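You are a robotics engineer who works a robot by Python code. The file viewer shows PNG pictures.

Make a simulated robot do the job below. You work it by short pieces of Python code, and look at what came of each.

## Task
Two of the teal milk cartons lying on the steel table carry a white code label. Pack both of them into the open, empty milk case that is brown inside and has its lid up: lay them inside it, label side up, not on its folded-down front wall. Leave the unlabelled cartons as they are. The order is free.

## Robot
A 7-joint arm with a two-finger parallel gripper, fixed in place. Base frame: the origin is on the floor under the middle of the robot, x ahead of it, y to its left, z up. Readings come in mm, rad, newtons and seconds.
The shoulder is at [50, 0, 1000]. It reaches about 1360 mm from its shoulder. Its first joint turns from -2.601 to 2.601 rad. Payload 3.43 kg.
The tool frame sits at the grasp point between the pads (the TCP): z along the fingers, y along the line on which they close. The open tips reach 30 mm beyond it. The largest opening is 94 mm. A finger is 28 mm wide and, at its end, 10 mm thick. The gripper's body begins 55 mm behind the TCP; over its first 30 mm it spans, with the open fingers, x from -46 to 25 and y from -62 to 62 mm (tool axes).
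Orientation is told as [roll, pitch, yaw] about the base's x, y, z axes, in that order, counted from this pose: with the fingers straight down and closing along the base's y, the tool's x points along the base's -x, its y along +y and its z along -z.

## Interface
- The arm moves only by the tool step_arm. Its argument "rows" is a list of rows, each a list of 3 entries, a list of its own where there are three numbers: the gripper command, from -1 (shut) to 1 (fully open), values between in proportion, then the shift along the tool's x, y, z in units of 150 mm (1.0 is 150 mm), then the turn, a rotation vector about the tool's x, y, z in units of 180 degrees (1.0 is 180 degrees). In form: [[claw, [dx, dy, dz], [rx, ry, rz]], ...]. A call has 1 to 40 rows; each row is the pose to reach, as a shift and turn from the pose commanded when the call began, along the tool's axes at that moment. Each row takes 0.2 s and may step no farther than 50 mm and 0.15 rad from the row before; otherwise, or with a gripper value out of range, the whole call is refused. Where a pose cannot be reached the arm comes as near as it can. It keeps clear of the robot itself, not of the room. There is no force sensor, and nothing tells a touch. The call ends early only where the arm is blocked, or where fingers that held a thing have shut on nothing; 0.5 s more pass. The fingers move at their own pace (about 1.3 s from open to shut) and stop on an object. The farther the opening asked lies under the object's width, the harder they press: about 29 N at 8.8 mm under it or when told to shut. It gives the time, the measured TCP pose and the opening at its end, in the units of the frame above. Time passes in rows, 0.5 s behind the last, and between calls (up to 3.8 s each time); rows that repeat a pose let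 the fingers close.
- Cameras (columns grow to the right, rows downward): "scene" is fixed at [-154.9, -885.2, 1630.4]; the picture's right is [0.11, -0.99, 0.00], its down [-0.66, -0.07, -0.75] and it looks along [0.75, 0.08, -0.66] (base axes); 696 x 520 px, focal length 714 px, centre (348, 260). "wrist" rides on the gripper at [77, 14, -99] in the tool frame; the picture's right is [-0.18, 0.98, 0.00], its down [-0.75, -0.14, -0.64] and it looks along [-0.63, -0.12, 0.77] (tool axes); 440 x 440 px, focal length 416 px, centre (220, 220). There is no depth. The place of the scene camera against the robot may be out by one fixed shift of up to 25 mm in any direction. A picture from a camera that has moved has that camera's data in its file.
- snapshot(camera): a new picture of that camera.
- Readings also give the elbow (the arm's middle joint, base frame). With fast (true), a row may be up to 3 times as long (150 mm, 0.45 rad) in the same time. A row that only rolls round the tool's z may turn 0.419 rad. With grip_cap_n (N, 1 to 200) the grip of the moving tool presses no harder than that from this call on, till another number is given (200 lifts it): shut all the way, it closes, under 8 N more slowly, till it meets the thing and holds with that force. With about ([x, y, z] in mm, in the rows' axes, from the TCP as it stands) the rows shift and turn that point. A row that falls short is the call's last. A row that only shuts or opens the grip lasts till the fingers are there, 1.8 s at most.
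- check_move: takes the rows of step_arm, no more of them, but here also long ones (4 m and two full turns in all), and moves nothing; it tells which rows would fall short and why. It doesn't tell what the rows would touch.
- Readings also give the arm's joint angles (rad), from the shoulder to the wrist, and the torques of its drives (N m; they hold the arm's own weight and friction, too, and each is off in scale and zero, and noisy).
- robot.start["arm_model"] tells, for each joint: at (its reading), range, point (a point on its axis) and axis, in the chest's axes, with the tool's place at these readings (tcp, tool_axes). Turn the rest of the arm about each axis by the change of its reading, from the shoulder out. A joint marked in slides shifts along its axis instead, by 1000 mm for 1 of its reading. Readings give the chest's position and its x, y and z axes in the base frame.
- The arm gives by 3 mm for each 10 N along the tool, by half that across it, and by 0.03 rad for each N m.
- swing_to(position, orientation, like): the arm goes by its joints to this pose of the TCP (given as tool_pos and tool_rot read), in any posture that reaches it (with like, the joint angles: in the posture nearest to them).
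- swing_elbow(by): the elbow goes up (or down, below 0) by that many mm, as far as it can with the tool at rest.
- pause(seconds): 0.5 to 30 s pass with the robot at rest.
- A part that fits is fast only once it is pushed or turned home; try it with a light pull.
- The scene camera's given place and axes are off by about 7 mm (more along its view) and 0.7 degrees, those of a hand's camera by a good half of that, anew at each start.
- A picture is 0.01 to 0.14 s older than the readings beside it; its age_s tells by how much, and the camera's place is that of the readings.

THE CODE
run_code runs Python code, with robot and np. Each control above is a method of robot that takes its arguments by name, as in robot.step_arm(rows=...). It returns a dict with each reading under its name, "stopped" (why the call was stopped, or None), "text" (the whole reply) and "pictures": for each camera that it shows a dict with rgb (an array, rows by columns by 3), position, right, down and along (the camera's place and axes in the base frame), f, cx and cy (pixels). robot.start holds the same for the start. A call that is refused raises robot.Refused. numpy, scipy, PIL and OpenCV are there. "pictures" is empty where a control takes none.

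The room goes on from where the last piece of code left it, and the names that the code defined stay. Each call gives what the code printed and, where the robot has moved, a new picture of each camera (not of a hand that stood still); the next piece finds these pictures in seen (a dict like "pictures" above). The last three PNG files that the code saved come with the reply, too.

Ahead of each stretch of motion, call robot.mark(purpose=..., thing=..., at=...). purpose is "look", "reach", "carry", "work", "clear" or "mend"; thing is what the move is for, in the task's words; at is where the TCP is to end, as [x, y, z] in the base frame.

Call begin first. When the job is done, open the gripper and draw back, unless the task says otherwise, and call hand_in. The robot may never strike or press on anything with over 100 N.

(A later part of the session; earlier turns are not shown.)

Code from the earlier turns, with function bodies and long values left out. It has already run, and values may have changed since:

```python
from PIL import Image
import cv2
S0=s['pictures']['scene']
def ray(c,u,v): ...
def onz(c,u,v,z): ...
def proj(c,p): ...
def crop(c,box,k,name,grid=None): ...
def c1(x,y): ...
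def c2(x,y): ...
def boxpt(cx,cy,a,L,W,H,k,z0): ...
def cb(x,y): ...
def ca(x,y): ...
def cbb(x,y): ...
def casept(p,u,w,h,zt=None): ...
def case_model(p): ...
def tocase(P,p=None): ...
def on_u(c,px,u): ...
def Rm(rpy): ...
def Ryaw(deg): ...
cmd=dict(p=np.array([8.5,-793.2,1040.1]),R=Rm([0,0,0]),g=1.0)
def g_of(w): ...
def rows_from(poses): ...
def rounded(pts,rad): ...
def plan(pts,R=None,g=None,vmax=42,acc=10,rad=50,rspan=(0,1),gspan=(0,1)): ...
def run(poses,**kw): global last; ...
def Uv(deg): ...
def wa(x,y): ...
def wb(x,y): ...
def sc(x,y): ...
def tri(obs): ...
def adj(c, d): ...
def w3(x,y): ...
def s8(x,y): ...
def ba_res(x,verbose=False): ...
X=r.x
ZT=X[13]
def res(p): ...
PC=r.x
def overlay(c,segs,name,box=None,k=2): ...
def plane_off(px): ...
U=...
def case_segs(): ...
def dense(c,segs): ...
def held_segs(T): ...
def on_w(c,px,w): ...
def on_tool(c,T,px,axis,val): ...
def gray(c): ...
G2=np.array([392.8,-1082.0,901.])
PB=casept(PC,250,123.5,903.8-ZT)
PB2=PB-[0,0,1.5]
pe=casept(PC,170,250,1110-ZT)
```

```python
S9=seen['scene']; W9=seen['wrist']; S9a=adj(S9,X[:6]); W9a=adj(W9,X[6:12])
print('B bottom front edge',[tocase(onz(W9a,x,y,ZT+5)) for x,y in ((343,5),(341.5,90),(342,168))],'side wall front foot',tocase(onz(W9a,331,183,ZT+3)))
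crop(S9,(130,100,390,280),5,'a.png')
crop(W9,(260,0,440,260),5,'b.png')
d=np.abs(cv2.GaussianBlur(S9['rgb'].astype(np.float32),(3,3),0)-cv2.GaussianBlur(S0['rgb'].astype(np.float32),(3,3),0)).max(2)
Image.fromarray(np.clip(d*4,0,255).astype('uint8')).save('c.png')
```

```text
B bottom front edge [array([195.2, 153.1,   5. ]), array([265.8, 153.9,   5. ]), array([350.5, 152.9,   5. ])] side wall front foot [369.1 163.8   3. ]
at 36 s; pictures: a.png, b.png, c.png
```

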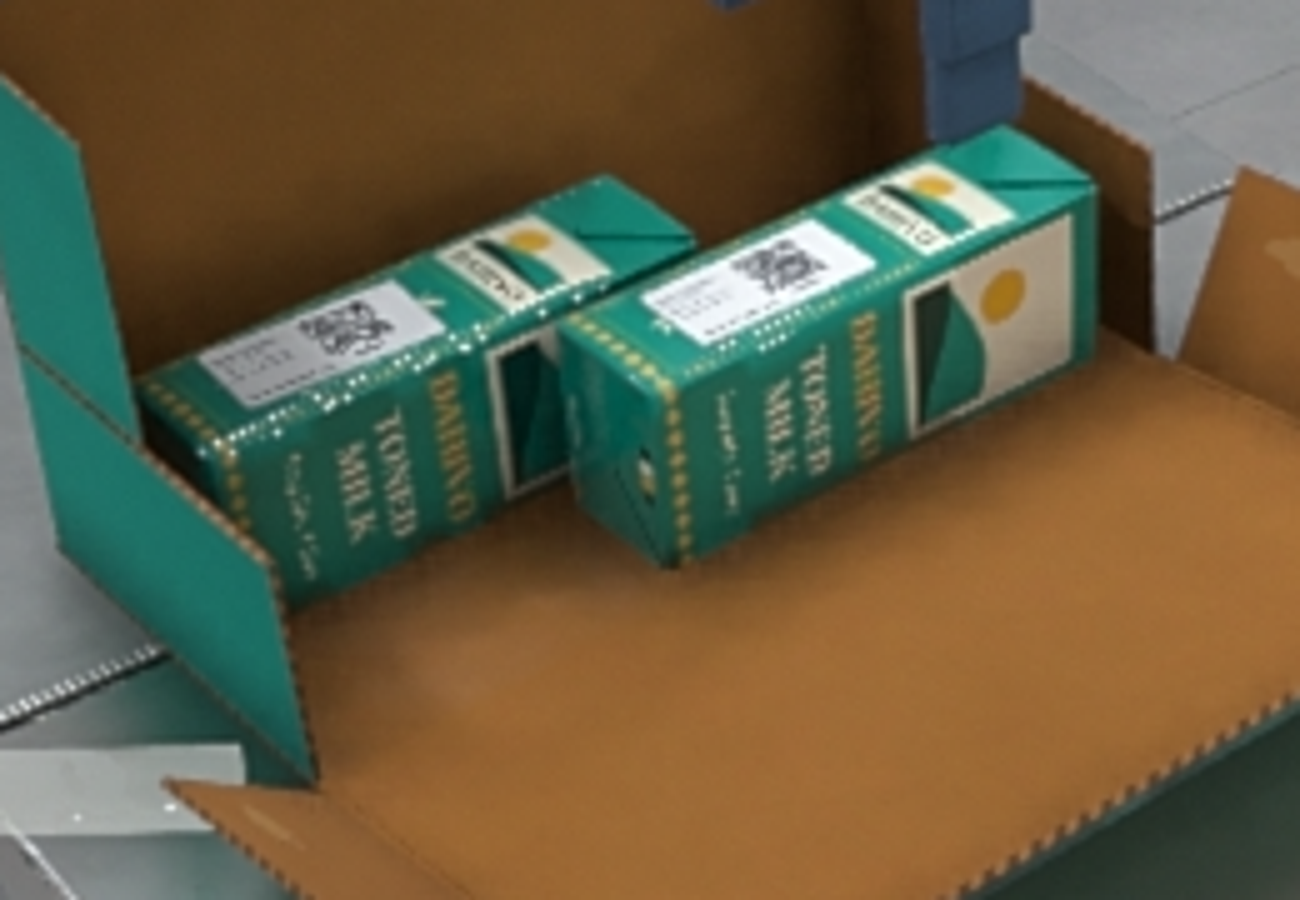

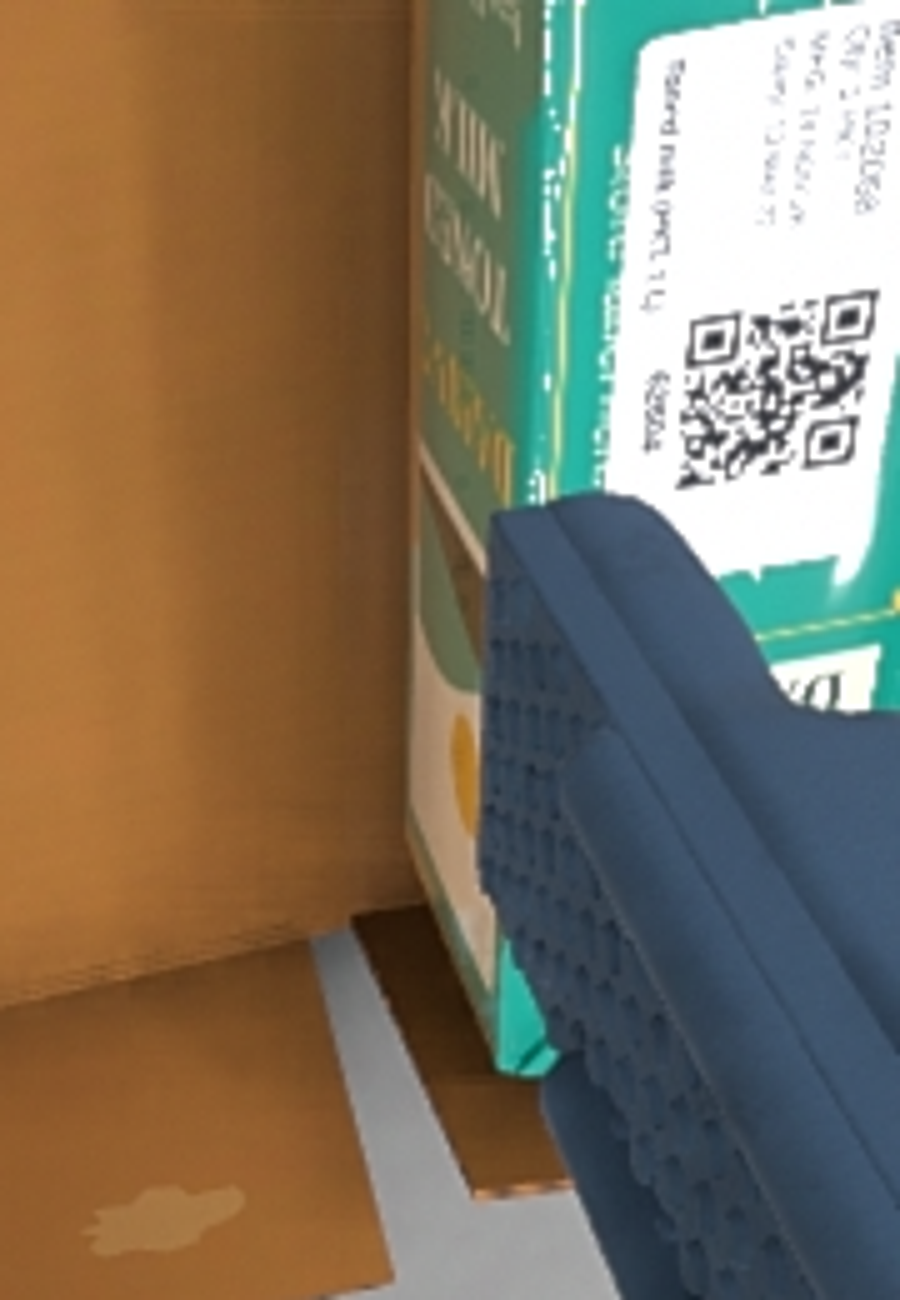

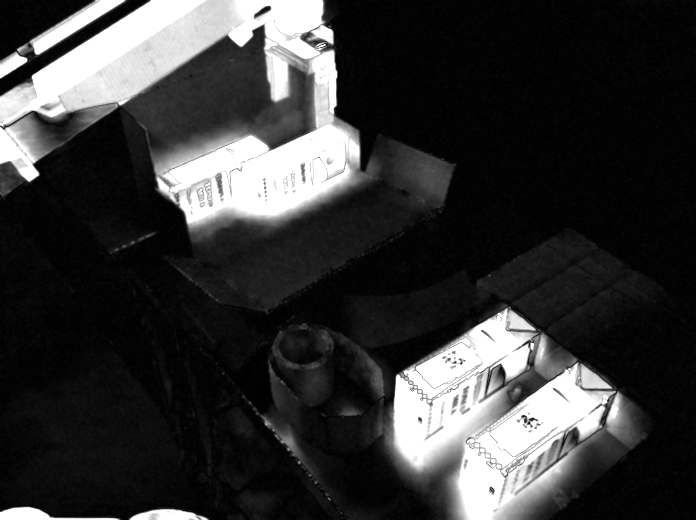

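Request:
hand_in()

```text
Handed in.
```

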